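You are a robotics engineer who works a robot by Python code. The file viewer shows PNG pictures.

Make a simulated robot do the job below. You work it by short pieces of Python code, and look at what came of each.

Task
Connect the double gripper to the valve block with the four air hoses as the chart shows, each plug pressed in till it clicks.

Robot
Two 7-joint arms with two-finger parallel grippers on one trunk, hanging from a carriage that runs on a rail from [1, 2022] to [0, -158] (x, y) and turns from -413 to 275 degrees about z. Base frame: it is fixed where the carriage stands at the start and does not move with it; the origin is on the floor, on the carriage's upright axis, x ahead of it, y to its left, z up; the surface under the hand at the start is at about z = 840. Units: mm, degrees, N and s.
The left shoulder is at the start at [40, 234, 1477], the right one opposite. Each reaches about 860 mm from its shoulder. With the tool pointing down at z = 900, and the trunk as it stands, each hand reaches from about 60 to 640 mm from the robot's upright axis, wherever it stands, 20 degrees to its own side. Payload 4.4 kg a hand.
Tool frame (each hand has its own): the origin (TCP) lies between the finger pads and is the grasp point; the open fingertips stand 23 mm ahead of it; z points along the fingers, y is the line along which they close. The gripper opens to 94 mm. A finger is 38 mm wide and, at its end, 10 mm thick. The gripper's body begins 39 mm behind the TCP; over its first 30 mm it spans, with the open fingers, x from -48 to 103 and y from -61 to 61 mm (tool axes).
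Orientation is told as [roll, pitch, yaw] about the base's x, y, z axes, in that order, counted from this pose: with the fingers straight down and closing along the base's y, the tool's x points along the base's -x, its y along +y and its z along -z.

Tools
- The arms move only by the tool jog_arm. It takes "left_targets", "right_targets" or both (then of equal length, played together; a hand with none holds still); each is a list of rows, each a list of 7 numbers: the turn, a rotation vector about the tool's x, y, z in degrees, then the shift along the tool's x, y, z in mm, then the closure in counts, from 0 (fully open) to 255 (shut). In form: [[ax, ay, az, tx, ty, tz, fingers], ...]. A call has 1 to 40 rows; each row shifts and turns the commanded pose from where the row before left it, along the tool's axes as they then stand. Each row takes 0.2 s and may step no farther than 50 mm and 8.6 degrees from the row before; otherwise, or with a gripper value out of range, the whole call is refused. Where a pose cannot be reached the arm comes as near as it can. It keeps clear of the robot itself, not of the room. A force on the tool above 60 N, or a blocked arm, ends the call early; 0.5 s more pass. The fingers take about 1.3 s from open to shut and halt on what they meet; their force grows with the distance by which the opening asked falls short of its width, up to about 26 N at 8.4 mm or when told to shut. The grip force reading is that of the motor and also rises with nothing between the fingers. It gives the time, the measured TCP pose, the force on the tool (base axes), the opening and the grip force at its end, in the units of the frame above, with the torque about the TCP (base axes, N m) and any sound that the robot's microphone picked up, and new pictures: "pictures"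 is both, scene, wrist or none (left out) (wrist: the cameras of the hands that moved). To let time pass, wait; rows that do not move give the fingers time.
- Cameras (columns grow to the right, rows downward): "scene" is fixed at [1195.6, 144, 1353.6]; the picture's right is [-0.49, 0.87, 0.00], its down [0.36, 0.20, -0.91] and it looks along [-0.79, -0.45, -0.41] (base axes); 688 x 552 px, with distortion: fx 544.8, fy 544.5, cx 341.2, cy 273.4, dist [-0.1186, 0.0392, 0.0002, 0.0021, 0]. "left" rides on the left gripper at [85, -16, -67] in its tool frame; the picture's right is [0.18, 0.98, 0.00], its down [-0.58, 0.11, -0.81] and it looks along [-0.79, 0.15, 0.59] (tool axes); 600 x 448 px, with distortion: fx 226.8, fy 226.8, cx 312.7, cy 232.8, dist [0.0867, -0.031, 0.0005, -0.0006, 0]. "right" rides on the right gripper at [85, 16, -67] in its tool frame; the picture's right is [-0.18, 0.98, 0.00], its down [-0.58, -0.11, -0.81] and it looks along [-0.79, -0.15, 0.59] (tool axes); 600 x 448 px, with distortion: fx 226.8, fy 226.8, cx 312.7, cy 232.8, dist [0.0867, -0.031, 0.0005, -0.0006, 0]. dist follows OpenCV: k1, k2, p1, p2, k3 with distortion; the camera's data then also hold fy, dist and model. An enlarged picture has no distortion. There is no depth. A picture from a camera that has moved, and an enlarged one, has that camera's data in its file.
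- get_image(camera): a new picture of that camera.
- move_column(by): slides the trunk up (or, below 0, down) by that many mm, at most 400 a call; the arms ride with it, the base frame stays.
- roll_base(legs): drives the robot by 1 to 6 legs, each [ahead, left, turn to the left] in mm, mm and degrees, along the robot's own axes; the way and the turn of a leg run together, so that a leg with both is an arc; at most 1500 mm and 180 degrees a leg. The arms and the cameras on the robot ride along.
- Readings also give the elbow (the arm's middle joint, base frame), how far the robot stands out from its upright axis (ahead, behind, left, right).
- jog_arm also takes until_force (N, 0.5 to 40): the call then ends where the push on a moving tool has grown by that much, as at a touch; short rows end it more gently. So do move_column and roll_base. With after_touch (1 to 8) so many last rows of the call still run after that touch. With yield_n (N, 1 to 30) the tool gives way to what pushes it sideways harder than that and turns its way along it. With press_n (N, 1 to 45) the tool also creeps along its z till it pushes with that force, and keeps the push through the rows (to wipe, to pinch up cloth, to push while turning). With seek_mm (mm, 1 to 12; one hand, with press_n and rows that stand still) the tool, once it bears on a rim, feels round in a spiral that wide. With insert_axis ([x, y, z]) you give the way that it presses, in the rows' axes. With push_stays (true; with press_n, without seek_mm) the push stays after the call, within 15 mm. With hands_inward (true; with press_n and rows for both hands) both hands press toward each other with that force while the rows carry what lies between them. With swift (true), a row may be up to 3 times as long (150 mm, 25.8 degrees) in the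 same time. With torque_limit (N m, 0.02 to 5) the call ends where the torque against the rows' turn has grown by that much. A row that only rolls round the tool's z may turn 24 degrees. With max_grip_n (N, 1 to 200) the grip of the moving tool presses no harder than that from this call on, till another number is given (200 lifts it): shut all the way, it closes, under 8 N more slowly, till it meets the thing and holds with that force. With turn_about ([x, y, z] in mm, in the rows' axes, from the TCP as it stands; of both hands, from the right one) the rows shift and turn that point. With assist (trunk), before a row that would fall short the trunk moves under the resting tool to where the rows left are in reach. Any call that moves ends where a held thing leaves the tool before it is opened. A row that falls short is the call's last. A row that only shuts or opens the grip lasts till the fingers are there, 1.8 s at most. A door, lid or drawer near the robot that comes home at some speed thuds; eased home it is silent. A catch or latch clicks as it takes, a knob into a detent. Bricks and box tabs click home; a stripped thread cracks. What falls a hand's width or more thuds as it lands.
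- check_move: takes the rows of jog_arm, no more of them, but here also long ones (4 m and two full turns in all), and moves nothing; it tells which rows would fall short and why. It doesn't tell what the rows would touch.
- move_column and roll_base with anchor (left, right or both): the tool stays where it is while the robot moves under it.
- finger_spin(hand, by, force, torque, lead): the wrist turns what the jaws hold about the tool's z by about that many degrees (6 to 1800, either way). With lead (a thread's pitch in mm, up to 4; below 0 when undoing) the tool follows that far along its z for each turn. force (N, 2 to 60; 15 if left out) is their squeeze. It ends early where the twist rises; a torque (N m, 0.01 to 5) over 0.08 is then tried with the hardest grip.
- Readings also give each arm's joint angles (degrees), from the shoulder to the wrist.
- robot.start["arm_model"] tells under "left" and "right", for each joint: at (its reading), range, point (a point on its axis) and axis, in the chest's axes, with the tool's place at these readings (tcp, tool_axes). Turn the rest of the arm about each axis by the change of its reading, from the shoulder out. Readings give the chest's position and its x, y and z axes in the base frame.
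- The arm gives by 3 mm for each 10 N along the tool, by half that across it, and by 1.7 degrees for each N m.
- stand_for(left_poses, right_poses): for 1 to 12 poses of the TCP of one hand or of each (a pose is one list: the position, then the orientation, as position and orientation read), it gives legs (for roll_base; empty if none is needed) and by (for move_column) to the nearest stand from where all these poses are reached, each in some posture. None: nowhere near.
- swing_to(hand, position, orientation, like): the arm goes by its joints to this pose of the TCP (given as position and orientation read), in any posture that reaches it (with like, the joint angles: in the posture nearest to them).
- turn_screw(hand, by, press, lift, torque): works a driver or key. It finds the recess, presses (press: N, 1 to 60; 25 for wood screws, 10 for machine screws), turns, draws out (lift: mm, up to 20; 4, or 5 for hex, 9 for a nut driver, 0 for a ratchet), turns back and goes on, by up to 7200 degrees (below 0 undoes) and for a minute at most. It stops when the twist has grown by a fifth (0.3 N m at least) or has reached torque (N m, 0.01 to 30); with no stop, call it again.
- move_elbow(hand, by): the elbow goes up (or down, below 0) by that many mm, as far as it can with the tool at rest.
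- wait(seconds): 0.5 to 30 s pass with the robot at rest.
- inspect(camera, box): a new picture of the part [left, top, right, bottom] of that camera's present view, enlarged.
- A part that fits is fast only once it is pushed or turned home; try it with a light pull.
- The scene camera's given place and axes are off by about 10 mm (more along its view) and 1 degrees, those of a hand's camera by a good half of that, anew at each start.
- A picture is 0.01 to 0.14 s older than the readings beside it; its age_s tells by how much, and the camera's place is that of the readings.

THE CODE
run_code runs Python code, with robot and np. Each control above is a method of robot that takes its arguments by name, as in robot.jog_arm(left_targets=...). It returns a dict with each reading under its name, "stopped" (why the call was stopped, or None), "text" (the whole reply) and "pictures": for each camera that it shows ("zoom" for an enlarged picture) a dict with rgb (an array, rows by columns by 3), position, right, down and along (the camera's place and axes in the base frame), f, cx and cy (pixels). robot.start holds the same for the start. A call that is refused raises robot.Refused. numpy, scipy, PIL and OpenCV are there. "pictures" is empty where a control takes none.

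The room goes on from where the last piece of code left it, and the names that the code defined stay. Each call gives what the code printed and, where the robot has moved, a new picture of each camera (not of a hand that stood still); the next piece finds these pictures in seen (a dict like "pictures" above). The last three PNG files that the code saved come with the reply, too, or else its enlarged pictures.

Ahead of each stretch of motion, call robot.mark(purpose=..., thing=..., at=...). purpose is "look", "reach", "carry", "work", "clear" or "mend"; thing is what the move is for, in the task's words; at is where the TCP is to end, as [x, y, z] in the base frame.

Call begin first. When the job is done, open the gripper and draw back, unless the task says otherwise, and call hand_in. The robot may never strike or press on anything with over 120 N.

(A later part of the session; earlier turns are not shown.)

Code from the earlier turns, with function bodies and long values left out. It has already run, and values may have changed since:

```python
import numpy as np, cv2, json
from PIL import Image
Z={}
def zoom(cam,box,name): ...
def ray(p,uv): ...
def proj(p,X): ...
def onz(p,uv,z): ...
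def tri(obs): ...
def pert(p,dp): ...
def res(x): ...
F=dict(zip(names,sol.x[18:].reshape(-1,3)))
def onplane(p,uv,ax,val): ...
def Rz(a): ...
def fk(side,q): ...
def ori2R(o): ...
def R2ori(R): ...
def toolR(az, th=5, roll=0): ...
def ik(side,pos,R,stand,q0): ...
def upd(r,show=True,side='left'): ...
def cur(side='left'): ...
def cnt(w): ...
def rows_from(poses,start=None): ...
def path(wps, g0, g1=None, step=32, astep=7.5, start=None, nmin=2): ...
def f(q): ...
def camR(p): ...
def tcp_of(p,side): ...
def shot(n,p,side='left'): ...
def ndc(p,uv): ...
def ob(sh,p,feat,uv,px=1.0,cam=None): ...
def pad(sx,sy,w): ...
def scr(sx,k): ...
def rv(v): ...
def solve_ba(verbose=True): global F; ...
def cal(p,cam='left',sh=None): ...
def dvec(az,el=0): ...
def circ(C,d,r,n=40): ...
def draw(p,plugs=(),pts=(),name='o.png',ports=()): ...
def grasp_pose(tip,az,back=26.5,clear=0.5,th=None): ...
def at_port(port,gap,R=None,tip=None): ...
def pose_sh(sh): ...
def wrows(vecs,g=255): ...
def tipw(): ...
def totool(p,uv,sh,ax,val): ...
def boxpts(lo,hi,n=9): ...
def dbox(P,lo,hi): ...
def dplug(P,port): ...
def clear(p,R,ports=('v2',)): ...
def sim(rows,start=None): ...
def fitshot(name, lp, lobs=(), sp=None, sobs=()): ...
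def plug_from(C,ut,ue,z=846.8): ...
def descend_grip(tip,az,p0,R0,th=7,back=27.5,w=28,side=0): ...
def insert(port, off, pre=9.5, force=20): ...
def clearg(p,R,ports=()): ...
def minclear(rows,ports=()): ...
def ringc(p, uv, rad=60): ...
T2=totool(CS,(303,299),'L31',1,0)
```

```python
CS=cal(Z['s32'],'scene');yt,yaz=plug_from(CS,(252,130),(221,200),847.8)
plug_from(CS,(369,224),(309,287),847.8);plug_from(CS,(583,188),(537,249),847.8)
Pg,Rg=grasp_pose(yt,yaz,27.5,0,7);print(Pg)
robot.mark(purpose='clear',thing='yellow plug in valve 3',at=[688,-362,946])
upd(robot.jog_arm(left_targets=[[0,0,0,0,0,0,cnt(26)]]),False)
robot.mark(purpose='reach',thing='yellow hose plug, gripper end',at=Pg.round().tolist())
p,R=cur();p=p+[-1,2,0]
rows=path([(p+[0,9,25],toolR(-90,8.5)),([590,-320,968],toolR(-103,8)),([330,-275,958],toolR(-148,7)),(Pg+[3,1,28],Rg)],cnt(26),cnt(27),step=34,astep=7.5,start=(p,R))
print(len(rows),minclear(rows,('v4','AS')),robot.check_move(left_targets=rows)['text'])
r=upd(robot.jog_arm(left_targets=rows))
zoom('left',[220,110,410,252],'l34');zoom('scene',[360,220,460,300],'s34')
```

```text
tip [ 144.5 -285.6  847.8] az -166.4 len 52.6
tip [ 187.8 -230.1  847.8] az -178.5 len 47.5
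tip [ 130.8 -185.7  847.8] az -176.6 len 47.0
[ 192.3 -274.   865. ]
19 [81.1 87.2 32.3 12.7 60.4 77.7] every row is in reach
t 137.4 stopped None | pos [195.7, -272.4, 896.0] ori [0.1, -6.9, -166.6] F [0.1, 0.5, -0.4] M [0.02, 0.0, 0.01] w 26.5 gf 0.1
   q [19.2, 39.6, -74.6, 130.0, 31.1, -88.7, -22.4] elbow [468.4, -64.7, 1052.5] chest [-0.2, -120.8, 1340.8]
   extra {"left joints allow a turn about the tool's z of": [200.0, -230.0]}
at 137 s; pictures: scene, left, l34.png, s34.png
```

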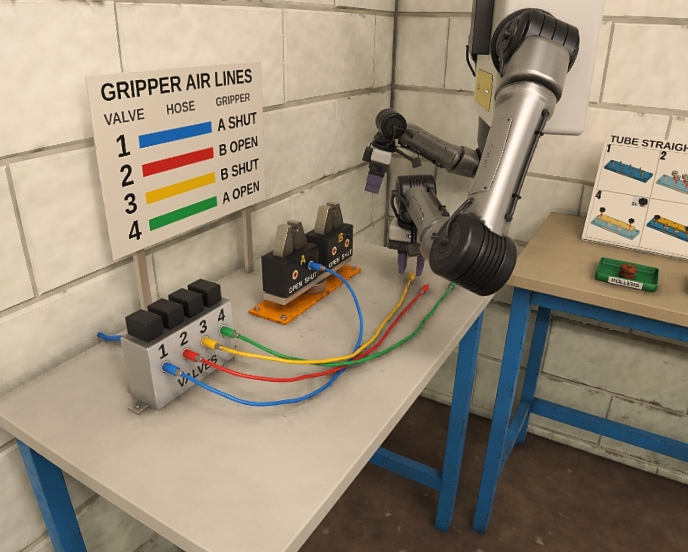

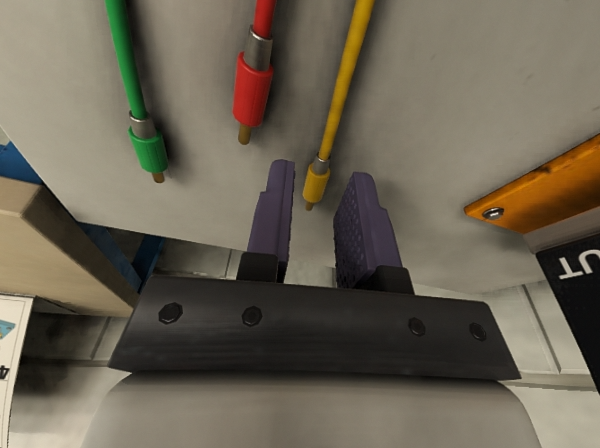

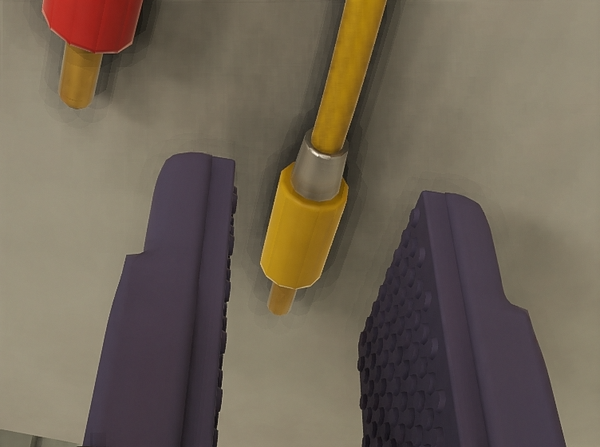

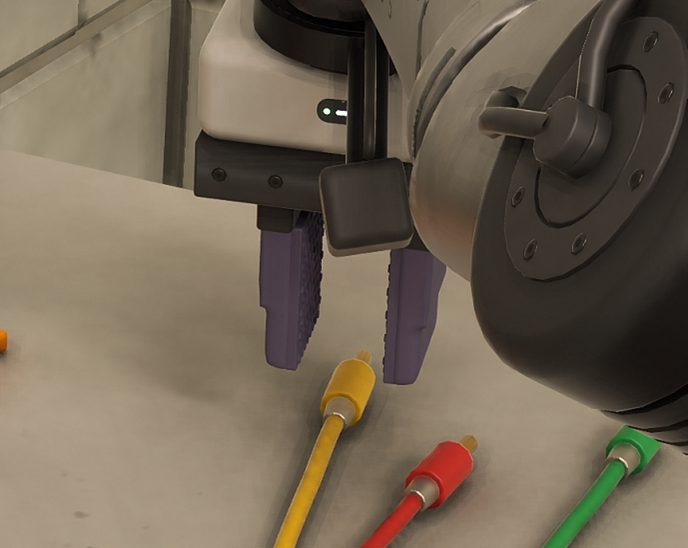

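```python
p34,R34=fitshot('L34',Z['l34'],(),Z['s34'],[((1,2),(218,174)),((1,1),(275,181))])
C=cal(Z['l34'],'left','L34');CS=cal(Z['s34'],'scene')
t1,a1=plug_from(C,(280,305),(328,146),847.5);t2,e2=tri([(C,(280,305)),(CS,(364,357))]);t3,e3=tri([(C,(328,146)),(CS,(335,420))]);print(t2,e2,t3,e3,np.linalg.norm(t2-t3),p34)
dd=(t2-t3)/np.linalg.norm(t2-t3);print(np.degrees(np.arctan2(dd[1],dd[0])),np.degrees(np.arcsin(dd[2])))
SEG=[(0,14.5,2.8),(14.5,38.5,6.7),(38.5,48,3.7)]
draw(C,[(t2,dd)],name='o1.png');draw(CS,[(t2,dd)],name='o2.png')
zoom('left',[100,10,300,200],'l34b')
```

```text
L34 corr [0.0, -0.23, 0.24, 0.0, -0.01, -0.0] res [ 0.2  0.1 -0.   0.2]
tip [ 146.  -286.   847.5] az -166.7 len 51.2
[ 148.5 -284.5  849.5] [0.5, 0.5] [ 195.9 -273.8  847.8] [0.4, 0.4] 48.667824352963066 [ 194.5 -271.2  895.2]
-167.28893958355968 2.0548250091354605
at 137 s; pictures: o1.png, o2.png, l34b.png
```

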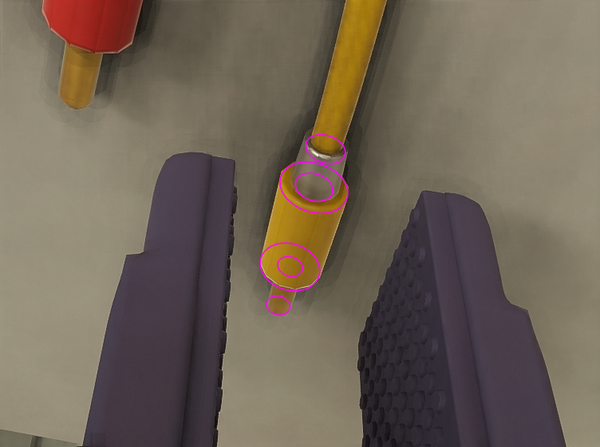

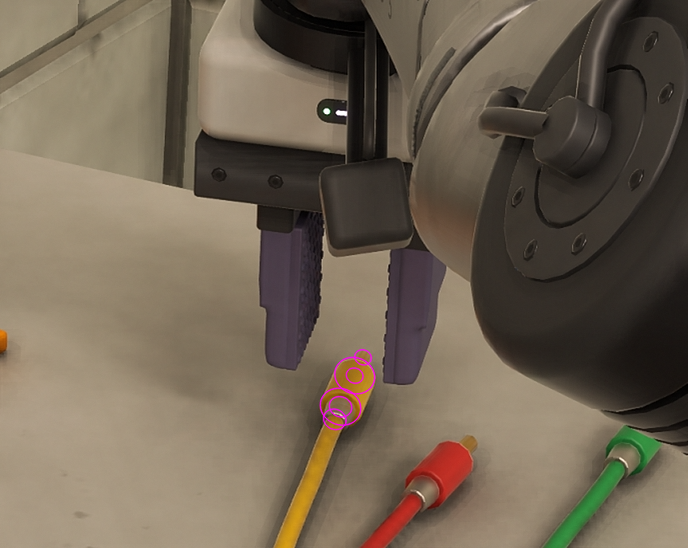

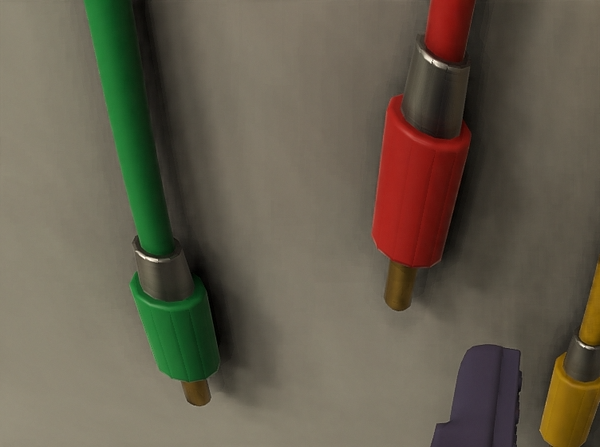

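```python
r=descend_grip(t2,-167.2,p34,R34,th=7.5,back=27,w=27)
zoom('left',[240,130,390,242],'l35')
if 11<r['left_width']<14.5:
    TIP=np.array([-46,0,23.0]);RI=toolR(-90,7.2);Pp=at_port('BS',20);p,R=cur()
    rows=path([(p+[3,-3,28],toolR(-163,7.5)),([226,-312,925],toolR(-122,7.3)),(Pp,RI)],255,step=18,astep=7)
    print(Pp,minclear(rows,('AS',)),min((x[0]+x[1]@TIP)[1] for x in sim(rows)),robot.check_move(left_targets=rows)['text'])
    robot.mark(purpose='carry',thing='yellow hose plug to gripper B SHUT',at=Pp.round().tolist())
    r=upd(robot.jog_arm(left_targets=rows))
    zoom('left',[220,140,520,300],'l36');zoom('scene',[318,205,398,269],'s36')
```

```text
t 140.3 stopped stopped in row 11 (left hand): the force on the tool changed by as much as was asked; the commanded pose now lies on the row's line, as far along as the tool got | pos [198.8, -274.5, 865.5] ori [-0.1, -7.4, -166.9] F [-0.1, -0.7, -0.2] M [0.0, -0.01, -0.01] w 26.5 gf 0.1
   q [18.3, 39.3, -75.3, 125.0, 30.3, -83.8, -24.8] elbow [463.1, -60.7, 1050.7] chest [-0.2, -120.8, 1340.8]
   extra {"left joints allow a turn about the tool's z of": [200.0, -230.0], 'stopped in row 11 (left hand)': "the force on the tool changed by as much as was asked; the commanded pose now lies on the row's line, as far along as the tool got"}
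   aim [ 196.1 -273.7  865.2]
t 141.2 stopped None | pos [198.8, -274.6, 865.5] ori [-0.1, -7.4, -166.9] F [-0.4, 0.2, 0.5] M [0.0, 0.0, 0.0] w 12.4 gf 25.9
   q [18.3, 39.3, -75.3, 125.0, 30.3, -83.8, -24.8] elbow [463.1, -60.7, 1050.7] chest [-0.2, -120.8, 1340.8]
   extra {'left_mean force': [-0.13, 0.34, -0.14], 'right_mean force': [0.17, 0.1, 0.16], "left joints allow a turn about the tool's z of": [200.0, -230.0]}
[ 240.8 -339.1  942.2] [ 41.2  42.8 338.5 346.9 107.9] -387.616054304998 every row is in reach
t 144.5 stopped None | pos [241.3, -337.2, 941.1] ori [-0.3, -7.3, -90.1] F [0.2, -1.1, -0.7] M [-0.05, 0.04, -0.01] w 12.4 gf 25.9
   q [10.6, 30.9, -49.8, 130.0, 25.5, -103.7, 35.6] elbow [419.3, -54.8, 1016.8] chest [-0.3, -120.8, 1340.8]
   extra {"left joints allow a turn about the tool's z of": [280.0, -150.0]}
at 145 s; pictures: scene, left, l35.png, l36.png, s36.png
```

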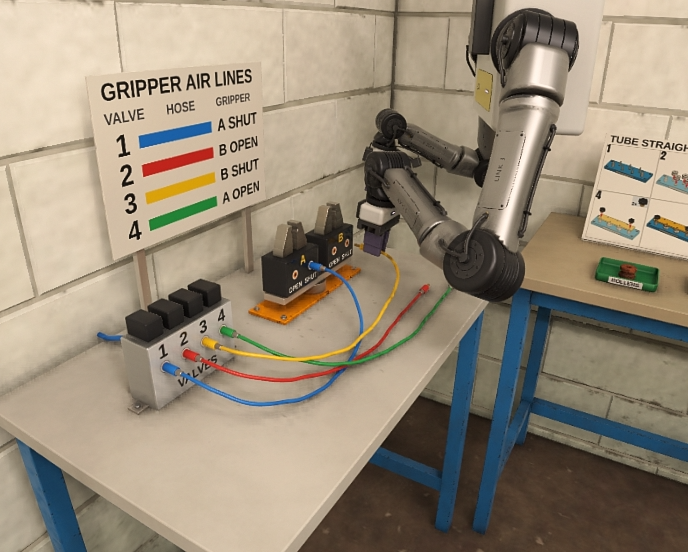

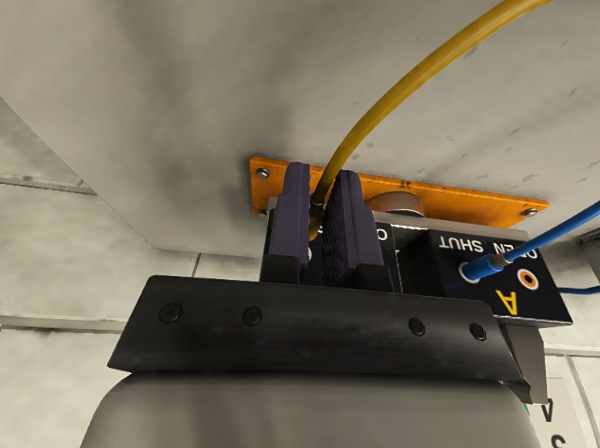

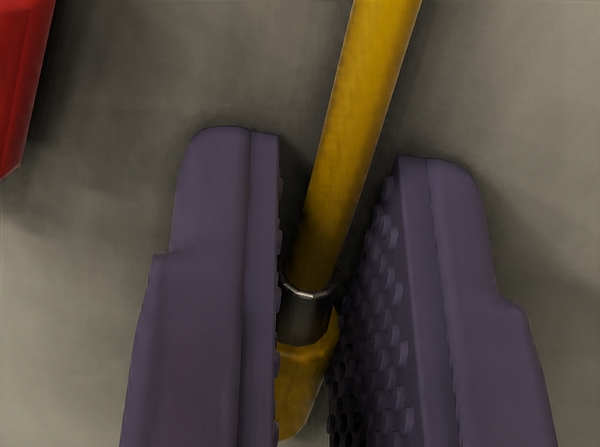

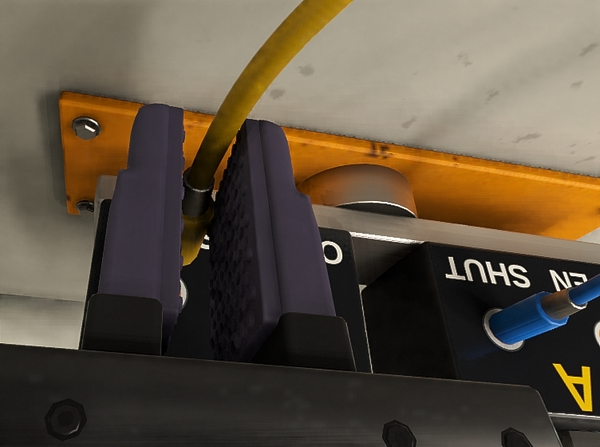

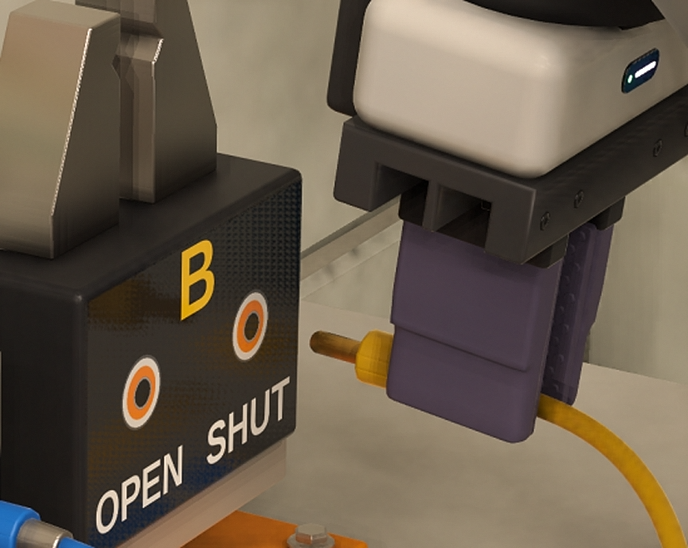

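```python
zoom('left',[460,235,560,315],'l36b');zoom('left',[280,205,350,275],'l36c')
uAO=ringc(Z['l36b'],proj(cal(Z['l36b'],'left'),F['AO'])[0],30);print(uAO)
p36,R36=fitshot('L36',Z['l36'],[(Z['l36'],'AS',(503,328)),(Z['l36b'],'AO',uAO)],Z['s36'],[((1,2),(546,221)),((1,1),(578,198)),((1,-1),(658,148))])
CS=cal(Z['s36'],'scene');T2=totool(CS,(317,342),'L36',1,0);print(TIP,T2)
tw=p36+R36@T2;print(tw,F['BS']-tw,ringc(Z['s36'],(250,326),10),proj(CS,F['BS']))
draw(CS,[(tw,dvec(-90,1))],ports=[F['BO'],F['BS']],name='o1.png')
C=cal(Z['l36c'],'left','L36');draw(C,[(tw,dvec(-90,1))],ports=[F['BS']],name='o2.png')
im=np.array(Image.open('o2.png'));cv2.polylines(im,[(proj(C,circ(F['BS'],np.array([0,1.,0]),10))*16).astype(np.int32)],True,(0,255,255),1,cv2.LINE_AA,4);Image.fromarray(im).save('o2.png')
```

```text
(398.51519775390625, 242.00193786621094)
L36 corr [0.19, 1.63, -0.41, -0.03, 0.04, 0.0] res [ 1.9  0.1 -1.4 -0.2 -0.7 -0.4  0.   0.2 -0.7 -0. ]
[-46.   0.  23.] [-46.5   0.   22.7]
[ 239.5 -388.2  924.5] [  1.3 -19.4   0.6] (251.3277130126953, 325.558837890625) [[248.7 326.5]]
at 145 s; pictures: l36c.png, o1.png, o2.png
```

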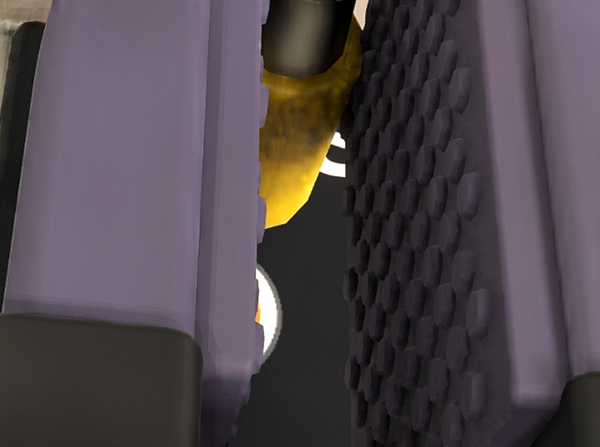

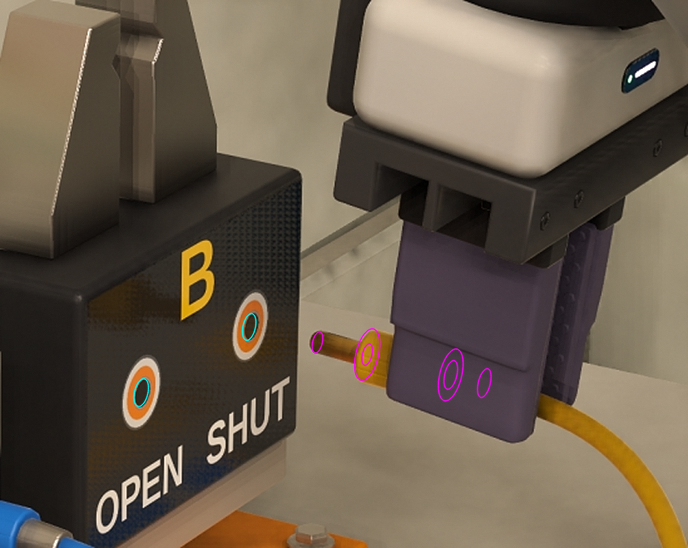

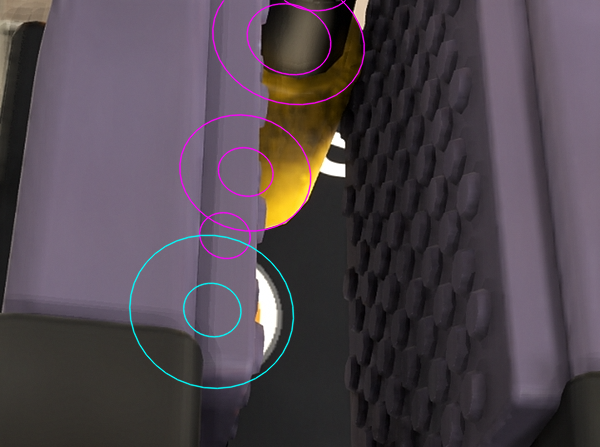

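```python
TIP=T2
robot.mark(purpose='work',thing='press yellow plug into gripper B SHUT',at=at_port('BS',-14.5).round().tolist())
r=insert('BS',[0.3,-19.6,0.7],pre=7.5,force=22)
zoom('left',[280,200,350,270],'l9');zoom('scene',[318,205,398,269],'s10')
```

```text
t 147.6 stopped stopped in row 10 (left hand): the force on the tool changed by as much as was asked; the commanded pose now lies on the row's line, as far along as the tool got | pos [239.7, -362.0, 941.8] ori [-0.2, -6.8, -89.8] F [1.2, 1.6, 0.4] M [0.04, -0.05, 0.03] w 12.4 gf 26.4
   q [13.4, 28.2, -49.6, 126.5, 26.5, -104.9, 34.9] elbow [408.0, -80.7, 1018.7] chest [-0.0, -120.6, 1340.8]
   extra {"left joints allow a turn about the tool's z of": [270.0, -150.0], 'stopped in row 10 (left hand)': "the force on the tool changed by as much as was asked; the commanded pose now lies on the row's line, as far along as the tool got"}
   depth 5.2
t 150.8 stopped None | pos [241.2, -373.3, 941.8] ori [-0.3, -6.6, -89.8] F [0.7, 11.0, 0.9] M [0.2, -0.03, 0.04] w 12.4 gf 26.1
   q [14.9, 26.9, -49.4, 124.6, 27.1, -105.1, 34.3] elbow [408.8, -91.2, 1014.4] chest [0.7, -118.7, 1342.2]
   extra {"left joints allow a turn about the tool's z of": [270.0, -140.0], 'heard': 'snap'}
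   depth 16.5
at 151 s; pictures: scene, left, l9.png, s10.png
```

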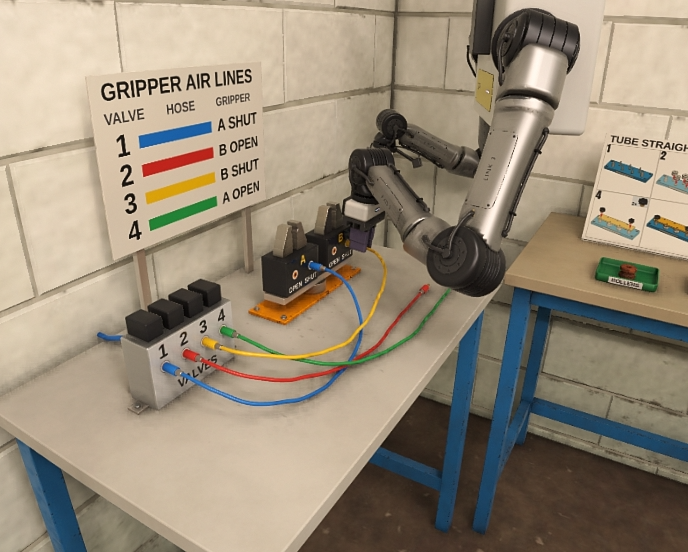

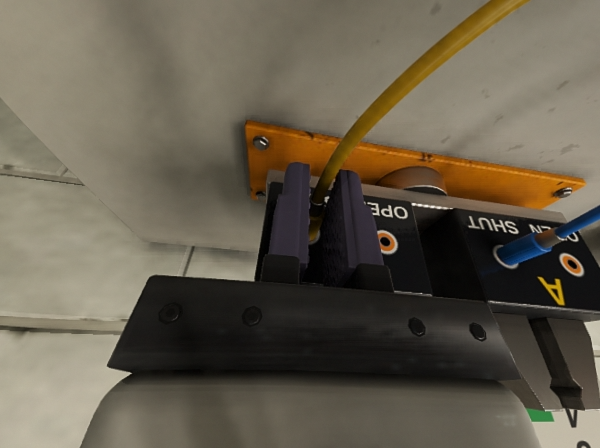

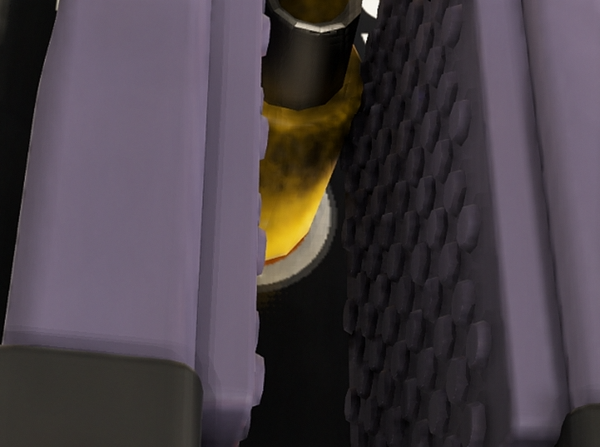

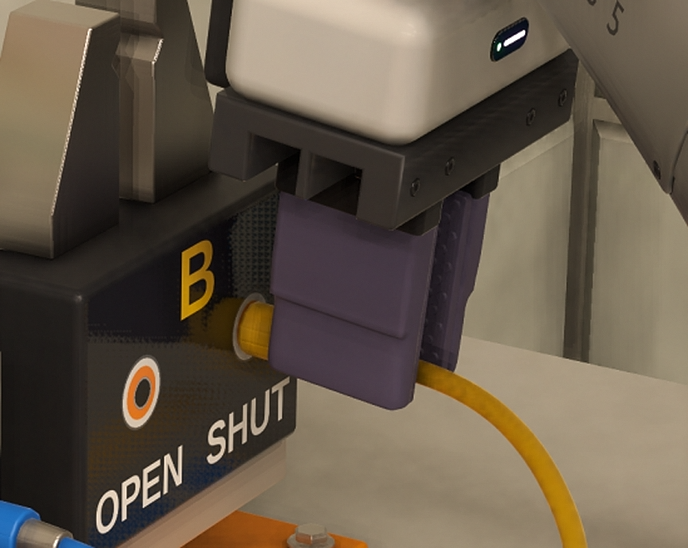

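```python
robot.mark(purpose='work',thing='light pull on the yellow plug in B SHUT',at=[241,-373,942])
r=upd(robot.jog_arm(left_targets=wrows([[0,3,-0.2]]*2+[[0,1.5,0]]+[[0,0,0]]*2)))
C=cal(Z['l34b'],'left','L34');rt,raz=plug_from(C,(398,297),(445,47),847.3);plug_from(C,(198,395),(156,247),847.3)
zoom('scene',[395,265,465,321],'s37');CS=cal(Z['s37'],'scene');print(proj(CS,rt))
if r['left_wrist_force'][1]<-2 and r['left_position'][1]<-371.5:
    Pg,Rg=grasp_pose(rt,raz,27.5,0,7);print(Pg)
    robot.mark(purpose='clear',thing='yellow plug in B SHUT',at=[241,-362,966])
    upd(robot.jog_arm(left_targets=[[0,0,0,0,0,0,cnt(27)]]),False)
    robot.mark(purpose='reach',thing='red hose plug, gripper end',at=Pg.round().tolist())
    p,R=cur();p=p+[0,1.5,0]
    rows=path([(p+[0,10,24],toolR(-91,7)),([232,-290,958],toolR(-135,7)),(Pg+[2,0,28],Rg)],cnt(27),step=22,astep=7.5,start=(p,R))
    ck=robot.check_move(left_targets=rows)['text'];print(len(rows),minclear(rows,('BS','AS')),ck)
    if 'every row' in ck:
        r=upd(robot.jog_arm(left_targets=rows))
        zoom('left',[220,110,410,252],'l38');zoom('scene',[375,230,475,310],'s38')
```

```text
t 151.8 stopped None | pos [241.2, -373.1, 941.5] ori [-0.4, -7.2, -89.7] F [-0.4, -2.9, -0.6] M [0.09, -0.04, 0.02] w 12.4 gf 26.2
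   q [14.3, 27.4, -49.4, 125.2, 26.6, -104.4, 34.4] elbow [412.1, -88.0, 1015.8] chest [-0.7, -120.4, 1341.8]
   extra {'left_mean force': [1.01, -2.16, -1.15], 'right_mean force': [-0.13, 0.18, 0.31], "left joints allow a turn about the tool's z of": [270.0, -140.0]}
tip [ 188.2 -230.6  847.3] az -178.7 len 48.6
tip [ 132.  -186.1  847.3] az -177.1 len 47.7
[[325.4 192.8]]
[ 237.4 -229.5  865. ]
15 [ 37.5  12.2 319.4 332.4  59.  108.4] every row is in reach
t 156.3 stopped None | pos [237.8, -229.9, 893.9] ori [-0.1, -6.9, -178.9] F [0.3, 0.4, 0.5] M [0.0, 0.03, 0.01] w 26.7 gf 0.0
   q [17.3, 49.7, -74.8, 133.5, 32.8, -83.0, -36.5] elbow [507.7, -18.8, 1089.6] chest [-0.9, -119.9, 1341.8]
   extra {"left joints allow a turn about the tool's z of": [180.0, -270.0]}
at 156 s; pictures: scene, left, s37.png, l38.png, s38.png
```

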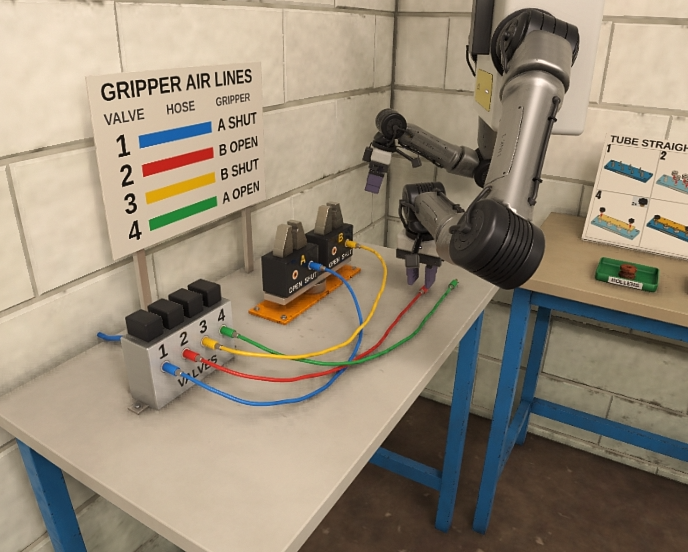

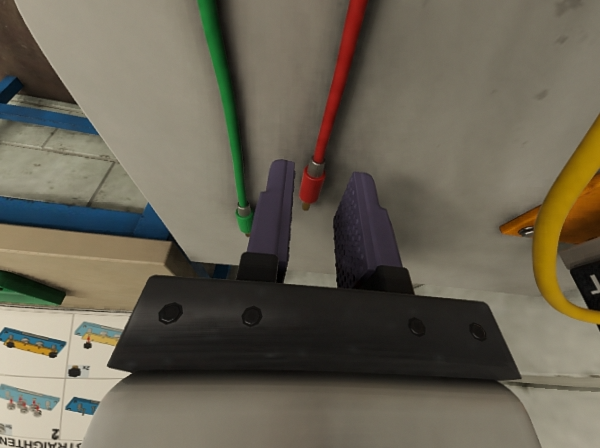

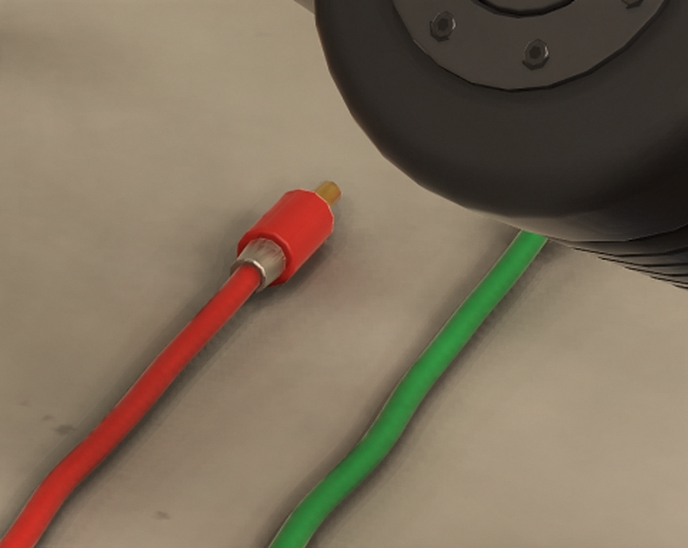

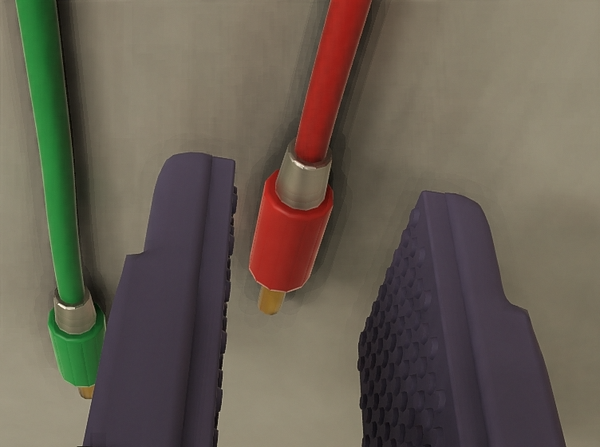

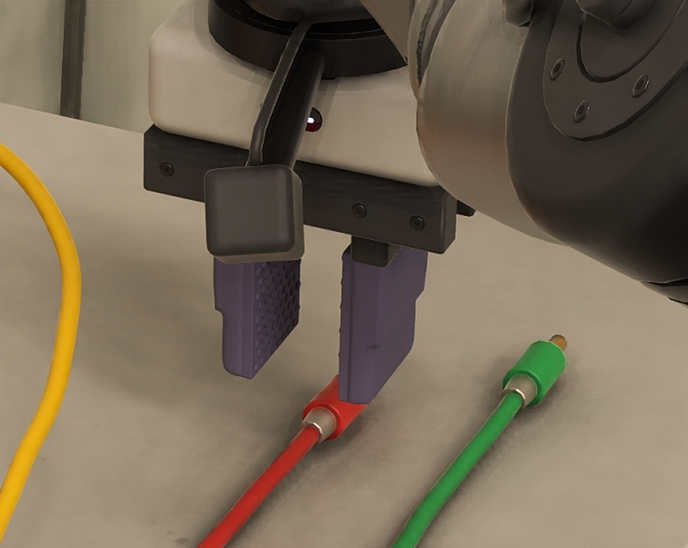

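```python
p38,R38=fitshot('L38',Z['l38'],(),Z['s38'],[((1,2),(167,169)),((1,-1),(360,210)),((1,-2),(417,222))])
C=cal(Z['l38'],'left','L38');CS=cal(Z['s37'],'scene')
t1,a1=plug_from(C,(269,305),(314,157),847.3);t2,e2=tri([(C,(269,305)),(CS,(330,189))]);t3,e3=tri([(C,(314,157)),(CS,(247,274))]);print(t2,e2,t3,e3,np.linalg.norm(t2-t3),p38)
assert np.linalg.norm((t1-rt)[:2])<3.5
r=descend_grip((t1+t2)/2,a1,p38,R38,th=7,back=27,w=27)
zoom('left',[240,130,390,242],'l39')
if 11<r['left_width']<14.5:
    TIP=np.array([-46.3,0,24.3]);RI=toolR(-90,7.5);Pp=at_port('BO',20);p,R=cur()
    rows=path([(p+[3,-2,40],toolR(-174,7)),([265,-275,958],toolR(-135,7.3)),([290,-322,957],toolR(-100,7.5)),(Pp,RI)],255,step=20,astep=7)
    print(Pp,minclear(rows,('AS','BS')),min((x[0]+x[1]@TIP)[1] for x in sim(rows)),robot.check_move(left_targets=rows)['text'])
    robot.mark(purpose='carry',thing='red hose plug to gripper B OPEN',at=Pp.round().tolist())
    r=upd(robot.jog_arm(left_targets=rows))
    zoom('left',[180,150,520,310],'l40');zoom('scene',[305,212,385,276],'s40')
```

```text
L38 corr [-0.04, -0.48, 0.48, 0.03, -0.01, -0.01] res [ 0.1 -0.2 -0.1  0.2  0.4  0.5]
tip [ 187.5 -230.3  847.3] az -179.8 len 48.2
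[ 188.1 -229.9  848.1] [0.4, 0.4] [ 235.  -230.   846.8] [0.2, 0.2] 46.9569242401186 [ 237.4 -229.1  894.1]
t 159.2 stopped stopped in row 10 (left hand): the force on the tool changed by as much as was asked; the commanded pose now lies on the row's line, as far along as the tool got | pos [237.5, -230.7, 864.9] ori [-0.1, -6.9, -179.9] F [-1.1, -0.1, 0.0] M [0.02, -0.02, 0.01] w 26.7 gf 0.1
   q [16.4, 48.6, -75.9, 128.7, 31.3, -79.3, -38.8] elbow [501.2, -19.9, 1082.5] chest [-0.8, -120.0, 1341.8]
   extra {"left joints allow a turn about the tool's z of": [180.0, -270.0], 'stopped in row 10 (left hand)': "the force on the tool changed by as much as was asked; the commanded pose now lies on the row's line, as far along as the tool got"}
   aim [ 236.5 -229.9  865. ]
t 160.3 stopped None | pos [237.6, -230.7, 864.8] ori [-0.1, -6.9, -179.9] F [1.0, -0.2, -0.4] M [0.01, 0.01, 0.0] w 12.7 gf 26.0
   q [16.4, 48.6, -75.9, 128.7, 31.3, -79.3, -38.8] elbow [501.2, -19.9, 1082.5] chest [-0.8, -120.0, 1341.8]
   extra {'left_mean force': [0.07, -0.06, -0.06], 'right_mean force': [0.0, 0.08, -0.1], "left joints allow a turn about the tool's z of": [180.0, -270.0]}
[ 294.3 -338.8  943.2] [ 42.6  43.4 286.2 294.5  69.3  55.8] -387.84943200718214 every row is in reach
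t 164.2 stopped None | pos [294.9, -338.8, 943.5] ori [-0.1, -7.5, -89.8] F [0.2, -0.1, -0.4] M [0.01, -0.01, -0.04] w 12.7 gf 25.7
   q [13.0, 39.1, -47.5, 129.1, 32.6, -97.8, 34.4] elbow [463.4, -44.9, 1047.7] chest [-0.8, -120.0, 1341.8]
   extra {"left joints allow a turn about the tool's z of": [260.0, -180.0]}
at 164 s; pictures: scene, left, l39.png, l40.png, s40.png
```

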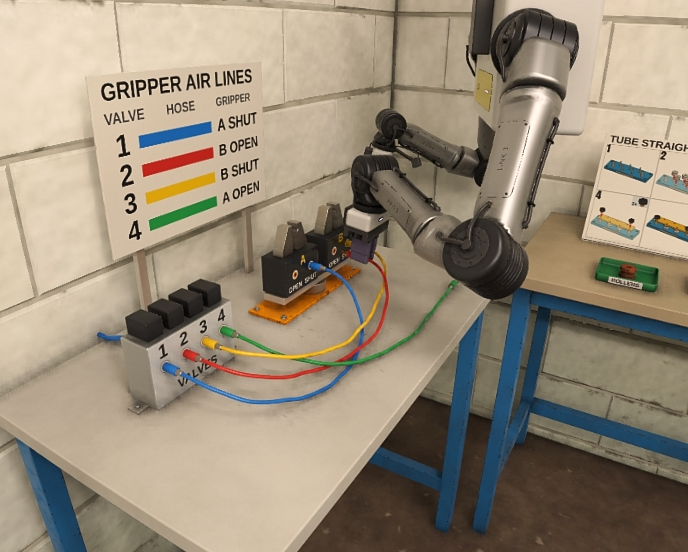

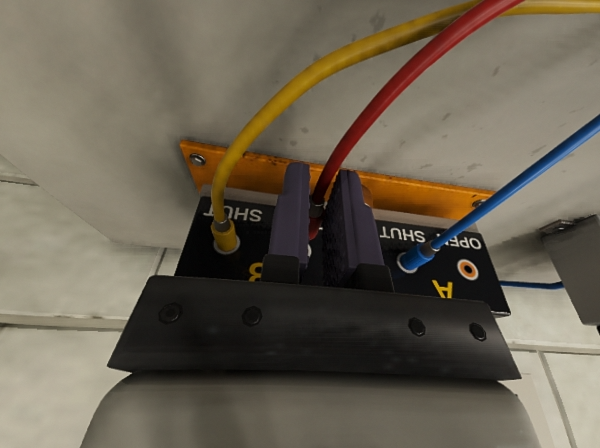

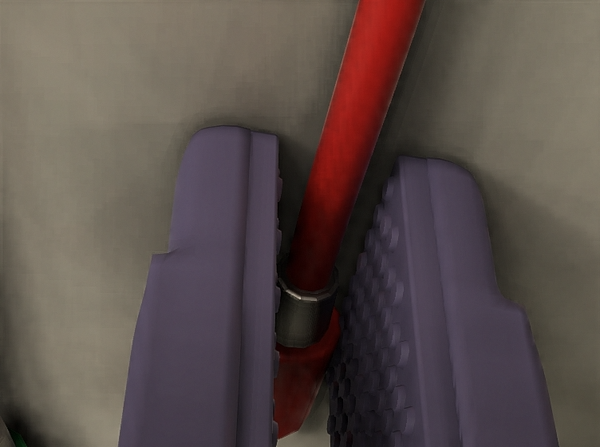

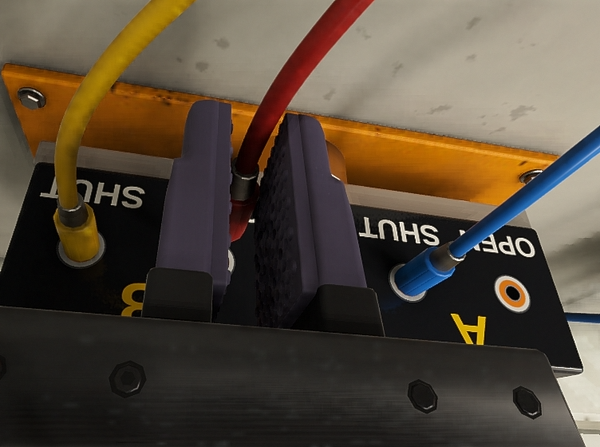

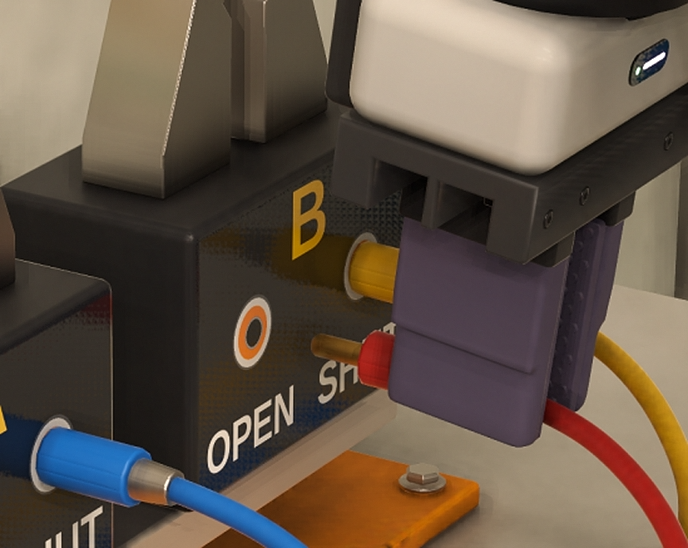

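```python
zoom('left',[280,205,350,275],'l40c')
p40,R40=fitshot('L40',Z['l40'],[(Z['l40'],'AS',(410,281)),(Z['l40'],'AO',(512,293)),(Z['l40'],'BS',(80,249))],Z['s40'],[((1,2),(548,218)),((1,1),(585,194)),((1,-1),(669,141))])
CS=cal(Z['s40'],'scene');T2=totool(CS,(318,345),'L40',1,0);print(TIP,T2)
tw=p40+R40@T2;print(tw,F['BO']-tw,ringc(Z['s40'],(252,332),10),proj(CS,F['BO']))
draw(CS,[(tw,dvec(-90,1))],ports=[F['BO']],name='o1.png')
def slit(name,sh,tw,port):
    C=cal(Z[name],'left',sh);draw(C,[(tw,dvec(-90,1))],ports=[F[port]],name='o2.png')
    im=np.array(Image.open('o2.png'));cv2.polylines(im,[(proj(C,circ(F[port],np.array([0,1.,0]),9.8))*16).astype(np.int32)],True,(0,255,255),1,cv2.LINE_AA,4);Image.fromarray(im).save('o2.png')
slit('l40c','L40',tw,'BO')
C=cal(Z['l25b'],'left','L25');print('ring',[onplane(C,u,1,-407.7)-F['BO'] for u in [(424,250),(546,232)]])
```

```text
L40 corr [-0.11, 0.73, -1.29, 0.14, -0.2, -0.01] res [-1.6  0.9 -0.2 -0.5  2.5 -1.7 -0.5  0.5 -0.9  0.9 -1.   0.8]
[-46.3   0.   24.3] [-46.3   0.   23.3]
[ 294.1 -389.   925.7] [  0.2 -18.9  -0.6] (253.45169067382812, 332.2867736816406) [[252. 332.]]
ring [array([-8.6,  0.1,  3.3]), array([ 9.5,  0.1, -2.3])]
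at 164 s; pictures: l40c.png, o1.png, o2.png
```

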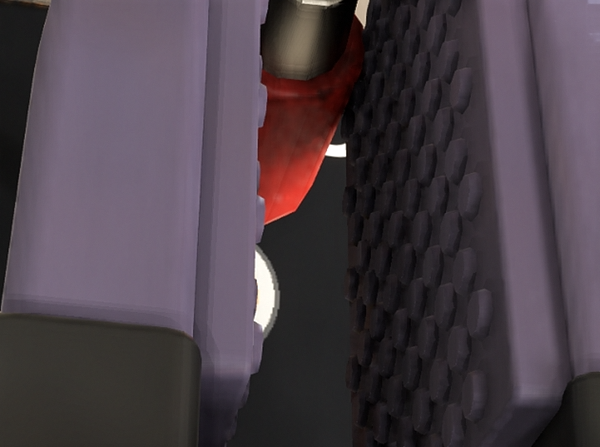

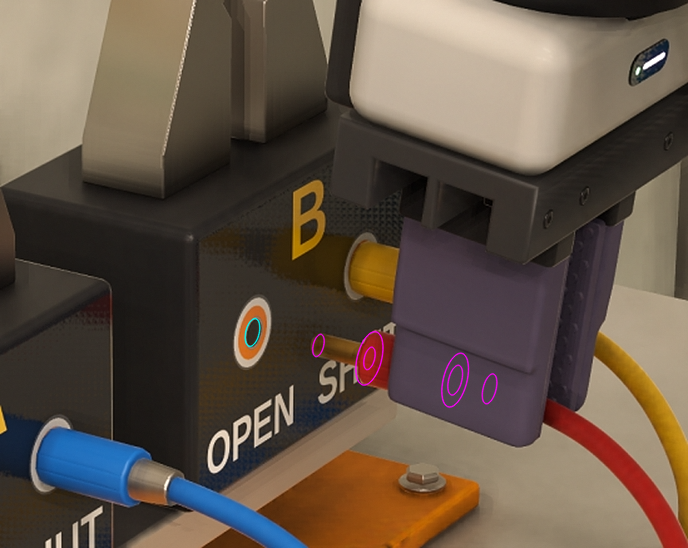

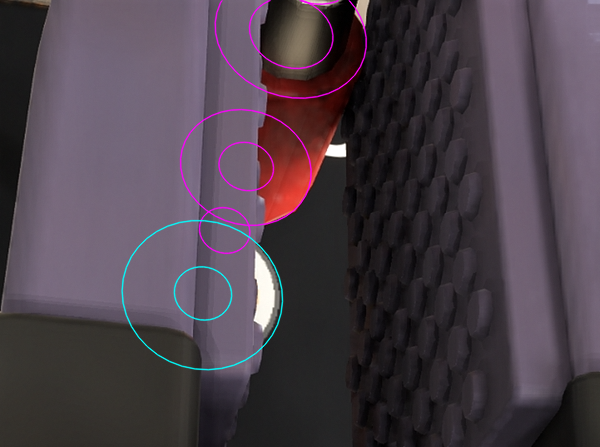

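```python
TIP=T2
robot.mark(purpose='work',thing='press red plug into gripper B OPEN',at=at_port('BO',-14.5).round().tolist())
r=insert('BO',[0.1,-19.0,-0.5],pre=7.5,force=22)
zoom('left',[280,200,350,270],'l9');zoom('scene',[305,212,385,276],'s10')
```

```text
t 166.4 stopped None | pos [295.5, -360.9, 944.8] ori [-0.3, -7.3, -90.0] F [-1.0, 2.7, 0.5] M [-0.05, 0.0, -0.04] w 12.7 gf 26.3
   q [15.7, 36.6, -47.7, 125.7, 33.4, -98.5, 33.2] elbow [460.9, -64.3, 1046.3] chest [0.4, -119.9, 1341.9]
   extra {"left joints allow a turn about the tool's z of": [260.0, -180.0]}
   depth 3.1
t 170.1 stopped None | pos [295.5, -373.7, 943.3] ori [-0.2, -6.4, -90.0] F [-1.3, 18.2, 3.3] M [0.22, 0.02, -0.03] w 12.7 gf 25.8
   q [17.7, 34.7, -47.8, 123.3, 34.3, -99.7, 32.5] elbow [453.2, -79.5, 1041.4] chest [-0.7, -117.1, 1340.9]
   extra {"left joints allow a turn about the tool's z of": [260.0, -180.0], 'heard': 'snap'}
   depth 15.9
at 170 s; pictures: scene, right, left, l9.png, s10.png
```

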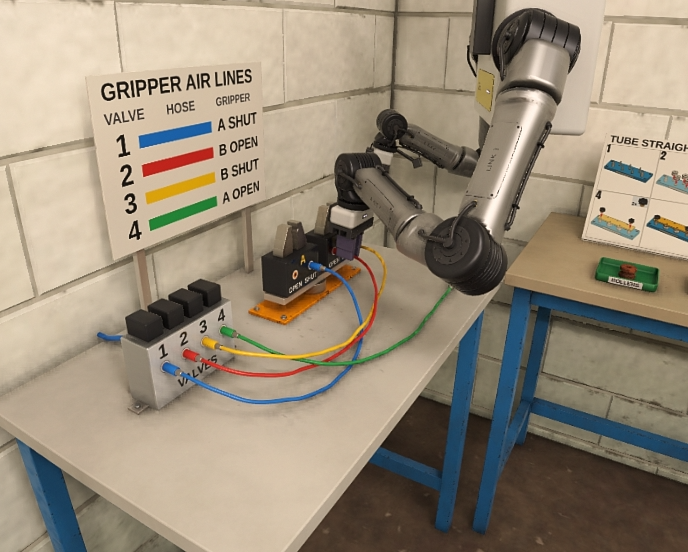

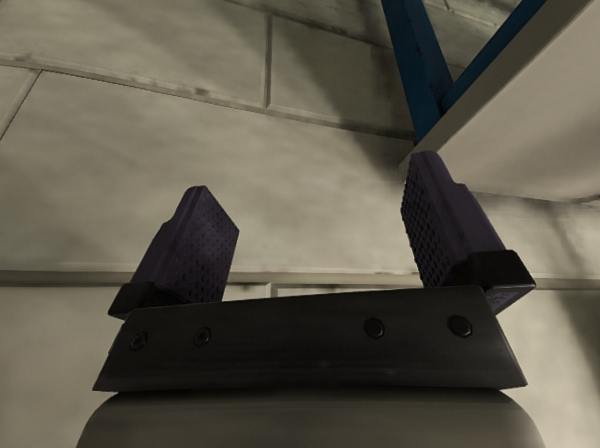

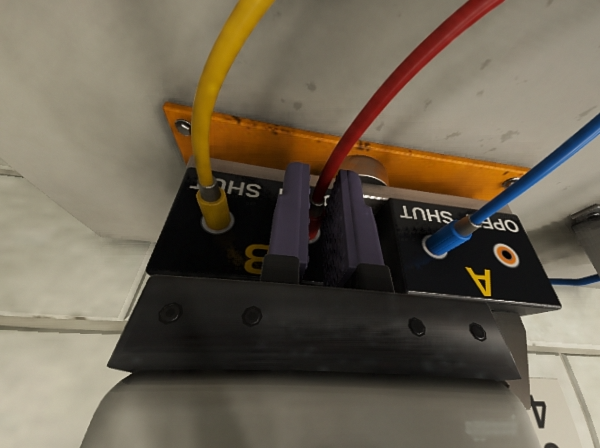

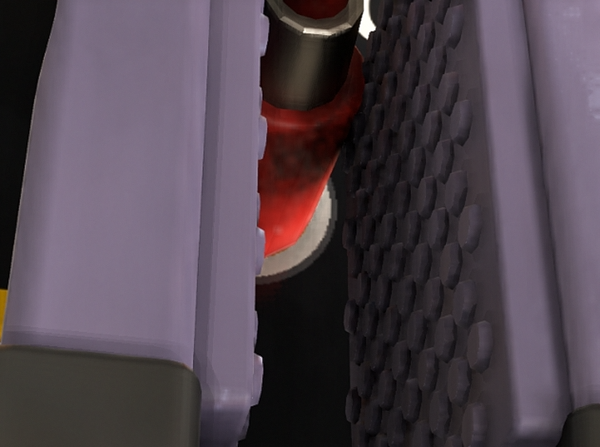

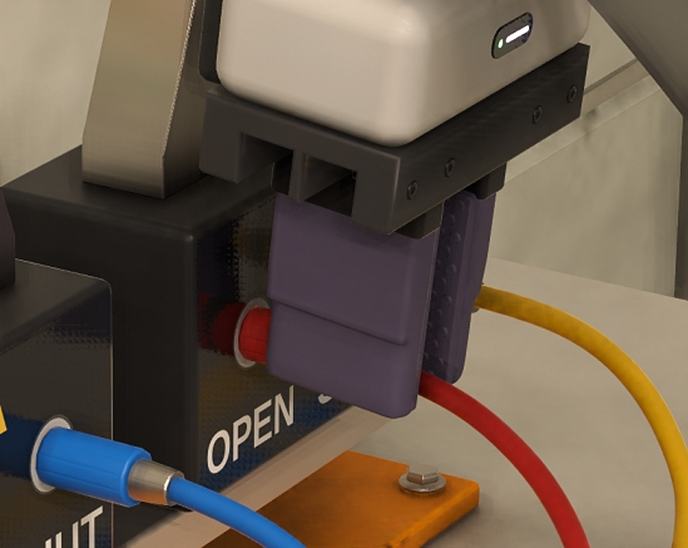

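```python
robot.mark(purpose='work',thing='light pull on the red plug in B OPEN',at=[295,-373,943])
r=upd(robot.jog_arm(left_targets=wrows([[0,3,-0.1]]*3+[[0,1.6,0]]+[[0,0,0]]*2)))
gt=np.array([134,-186,847.3]);gaz=-177
if r['left_wrist_force'][1]<-2 and r['left_position'][1]<-371.5:
    Pg,Rg=grasp_pose(gt,gaz,27.5,0,7);print(Pg)
    robot.mark(purpose='clear',thing='red plug in B OPEN',at=[295,-362,968])
    upd(robot.jog_arm(left_targets=[[0,0,0,0,0,0,cnt(27)]]),False)
    robot.mark(purpose='reach',thing='green hose plug, gripper end',at=Pg.round().tolist())
    p,R=cur();p=p+[0,1.5,0]
    rows=path([(p+[0,10,24],toolR(-91,7.5)),([250,-275,960],toolR(-135,7)),(Pg+[3,0,29],Rg)],cnt(27),cnt(30),step=24,astep=7.5,start=(p,R))
    ck=robot.check_move(left_targets=rows)['text'];print(len(rows),minclear(rows,('BS','AS','BO')),ck)
    if 'every row' in ck:
        r=upd(robot.jog_arm(left_targets=rows))
        zoom('left',[220,110,410,252],'l41');zoom('scene',[400,230,500,310],'s41')
```

```text
t 171.4 stopped None | pos [295.5, -373.4, 942.9] ori [-0.3, -7.4, -89.9] F [0.0, -3.3, -1.8] M [0.06, 0.01, -0.03] w 12.7 gf 26.1
   q [16.9, 35.5, -47.7, 124.2, 33.6, -98.6, 32.6] elbow [456.9, -73.9, 1043.1] chest [-0.3, -120.7, 1342.3]
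   extra {'left_mean force': [-0.9, -3.55, -1.75], 'right_mean force': [-0.26, -0.63, -0.31], "left joints allow a turn about the tool's z of": [260.0, -180.0]}
[ 183.1 -183.4  865. ]
15 [ 38.3  13.6 281.  287.4  59.9  70.   59.3] every row is in reach
t 175.9 stopped None | pos [184.6, -185.2, 894.4] ori [0.2, -6.9, -177.0] F [-0.6, -0.7, 0.2] M [-0.02, 0.02, 0.01] w 29.7 gf 0.1
   q [12.7, 45.9, -81.9, 137.9, 21.4, -87.2, -27.0] elbow [480.7, -9.8, 1063.9] chest [-0.0, -120.2, 1342.1]
   extra {"left joints allow a turn about the tool's z of": [200.0, -250.0]}
at 176 s; pictures: scene, right, left, l41.png, s41.png
```

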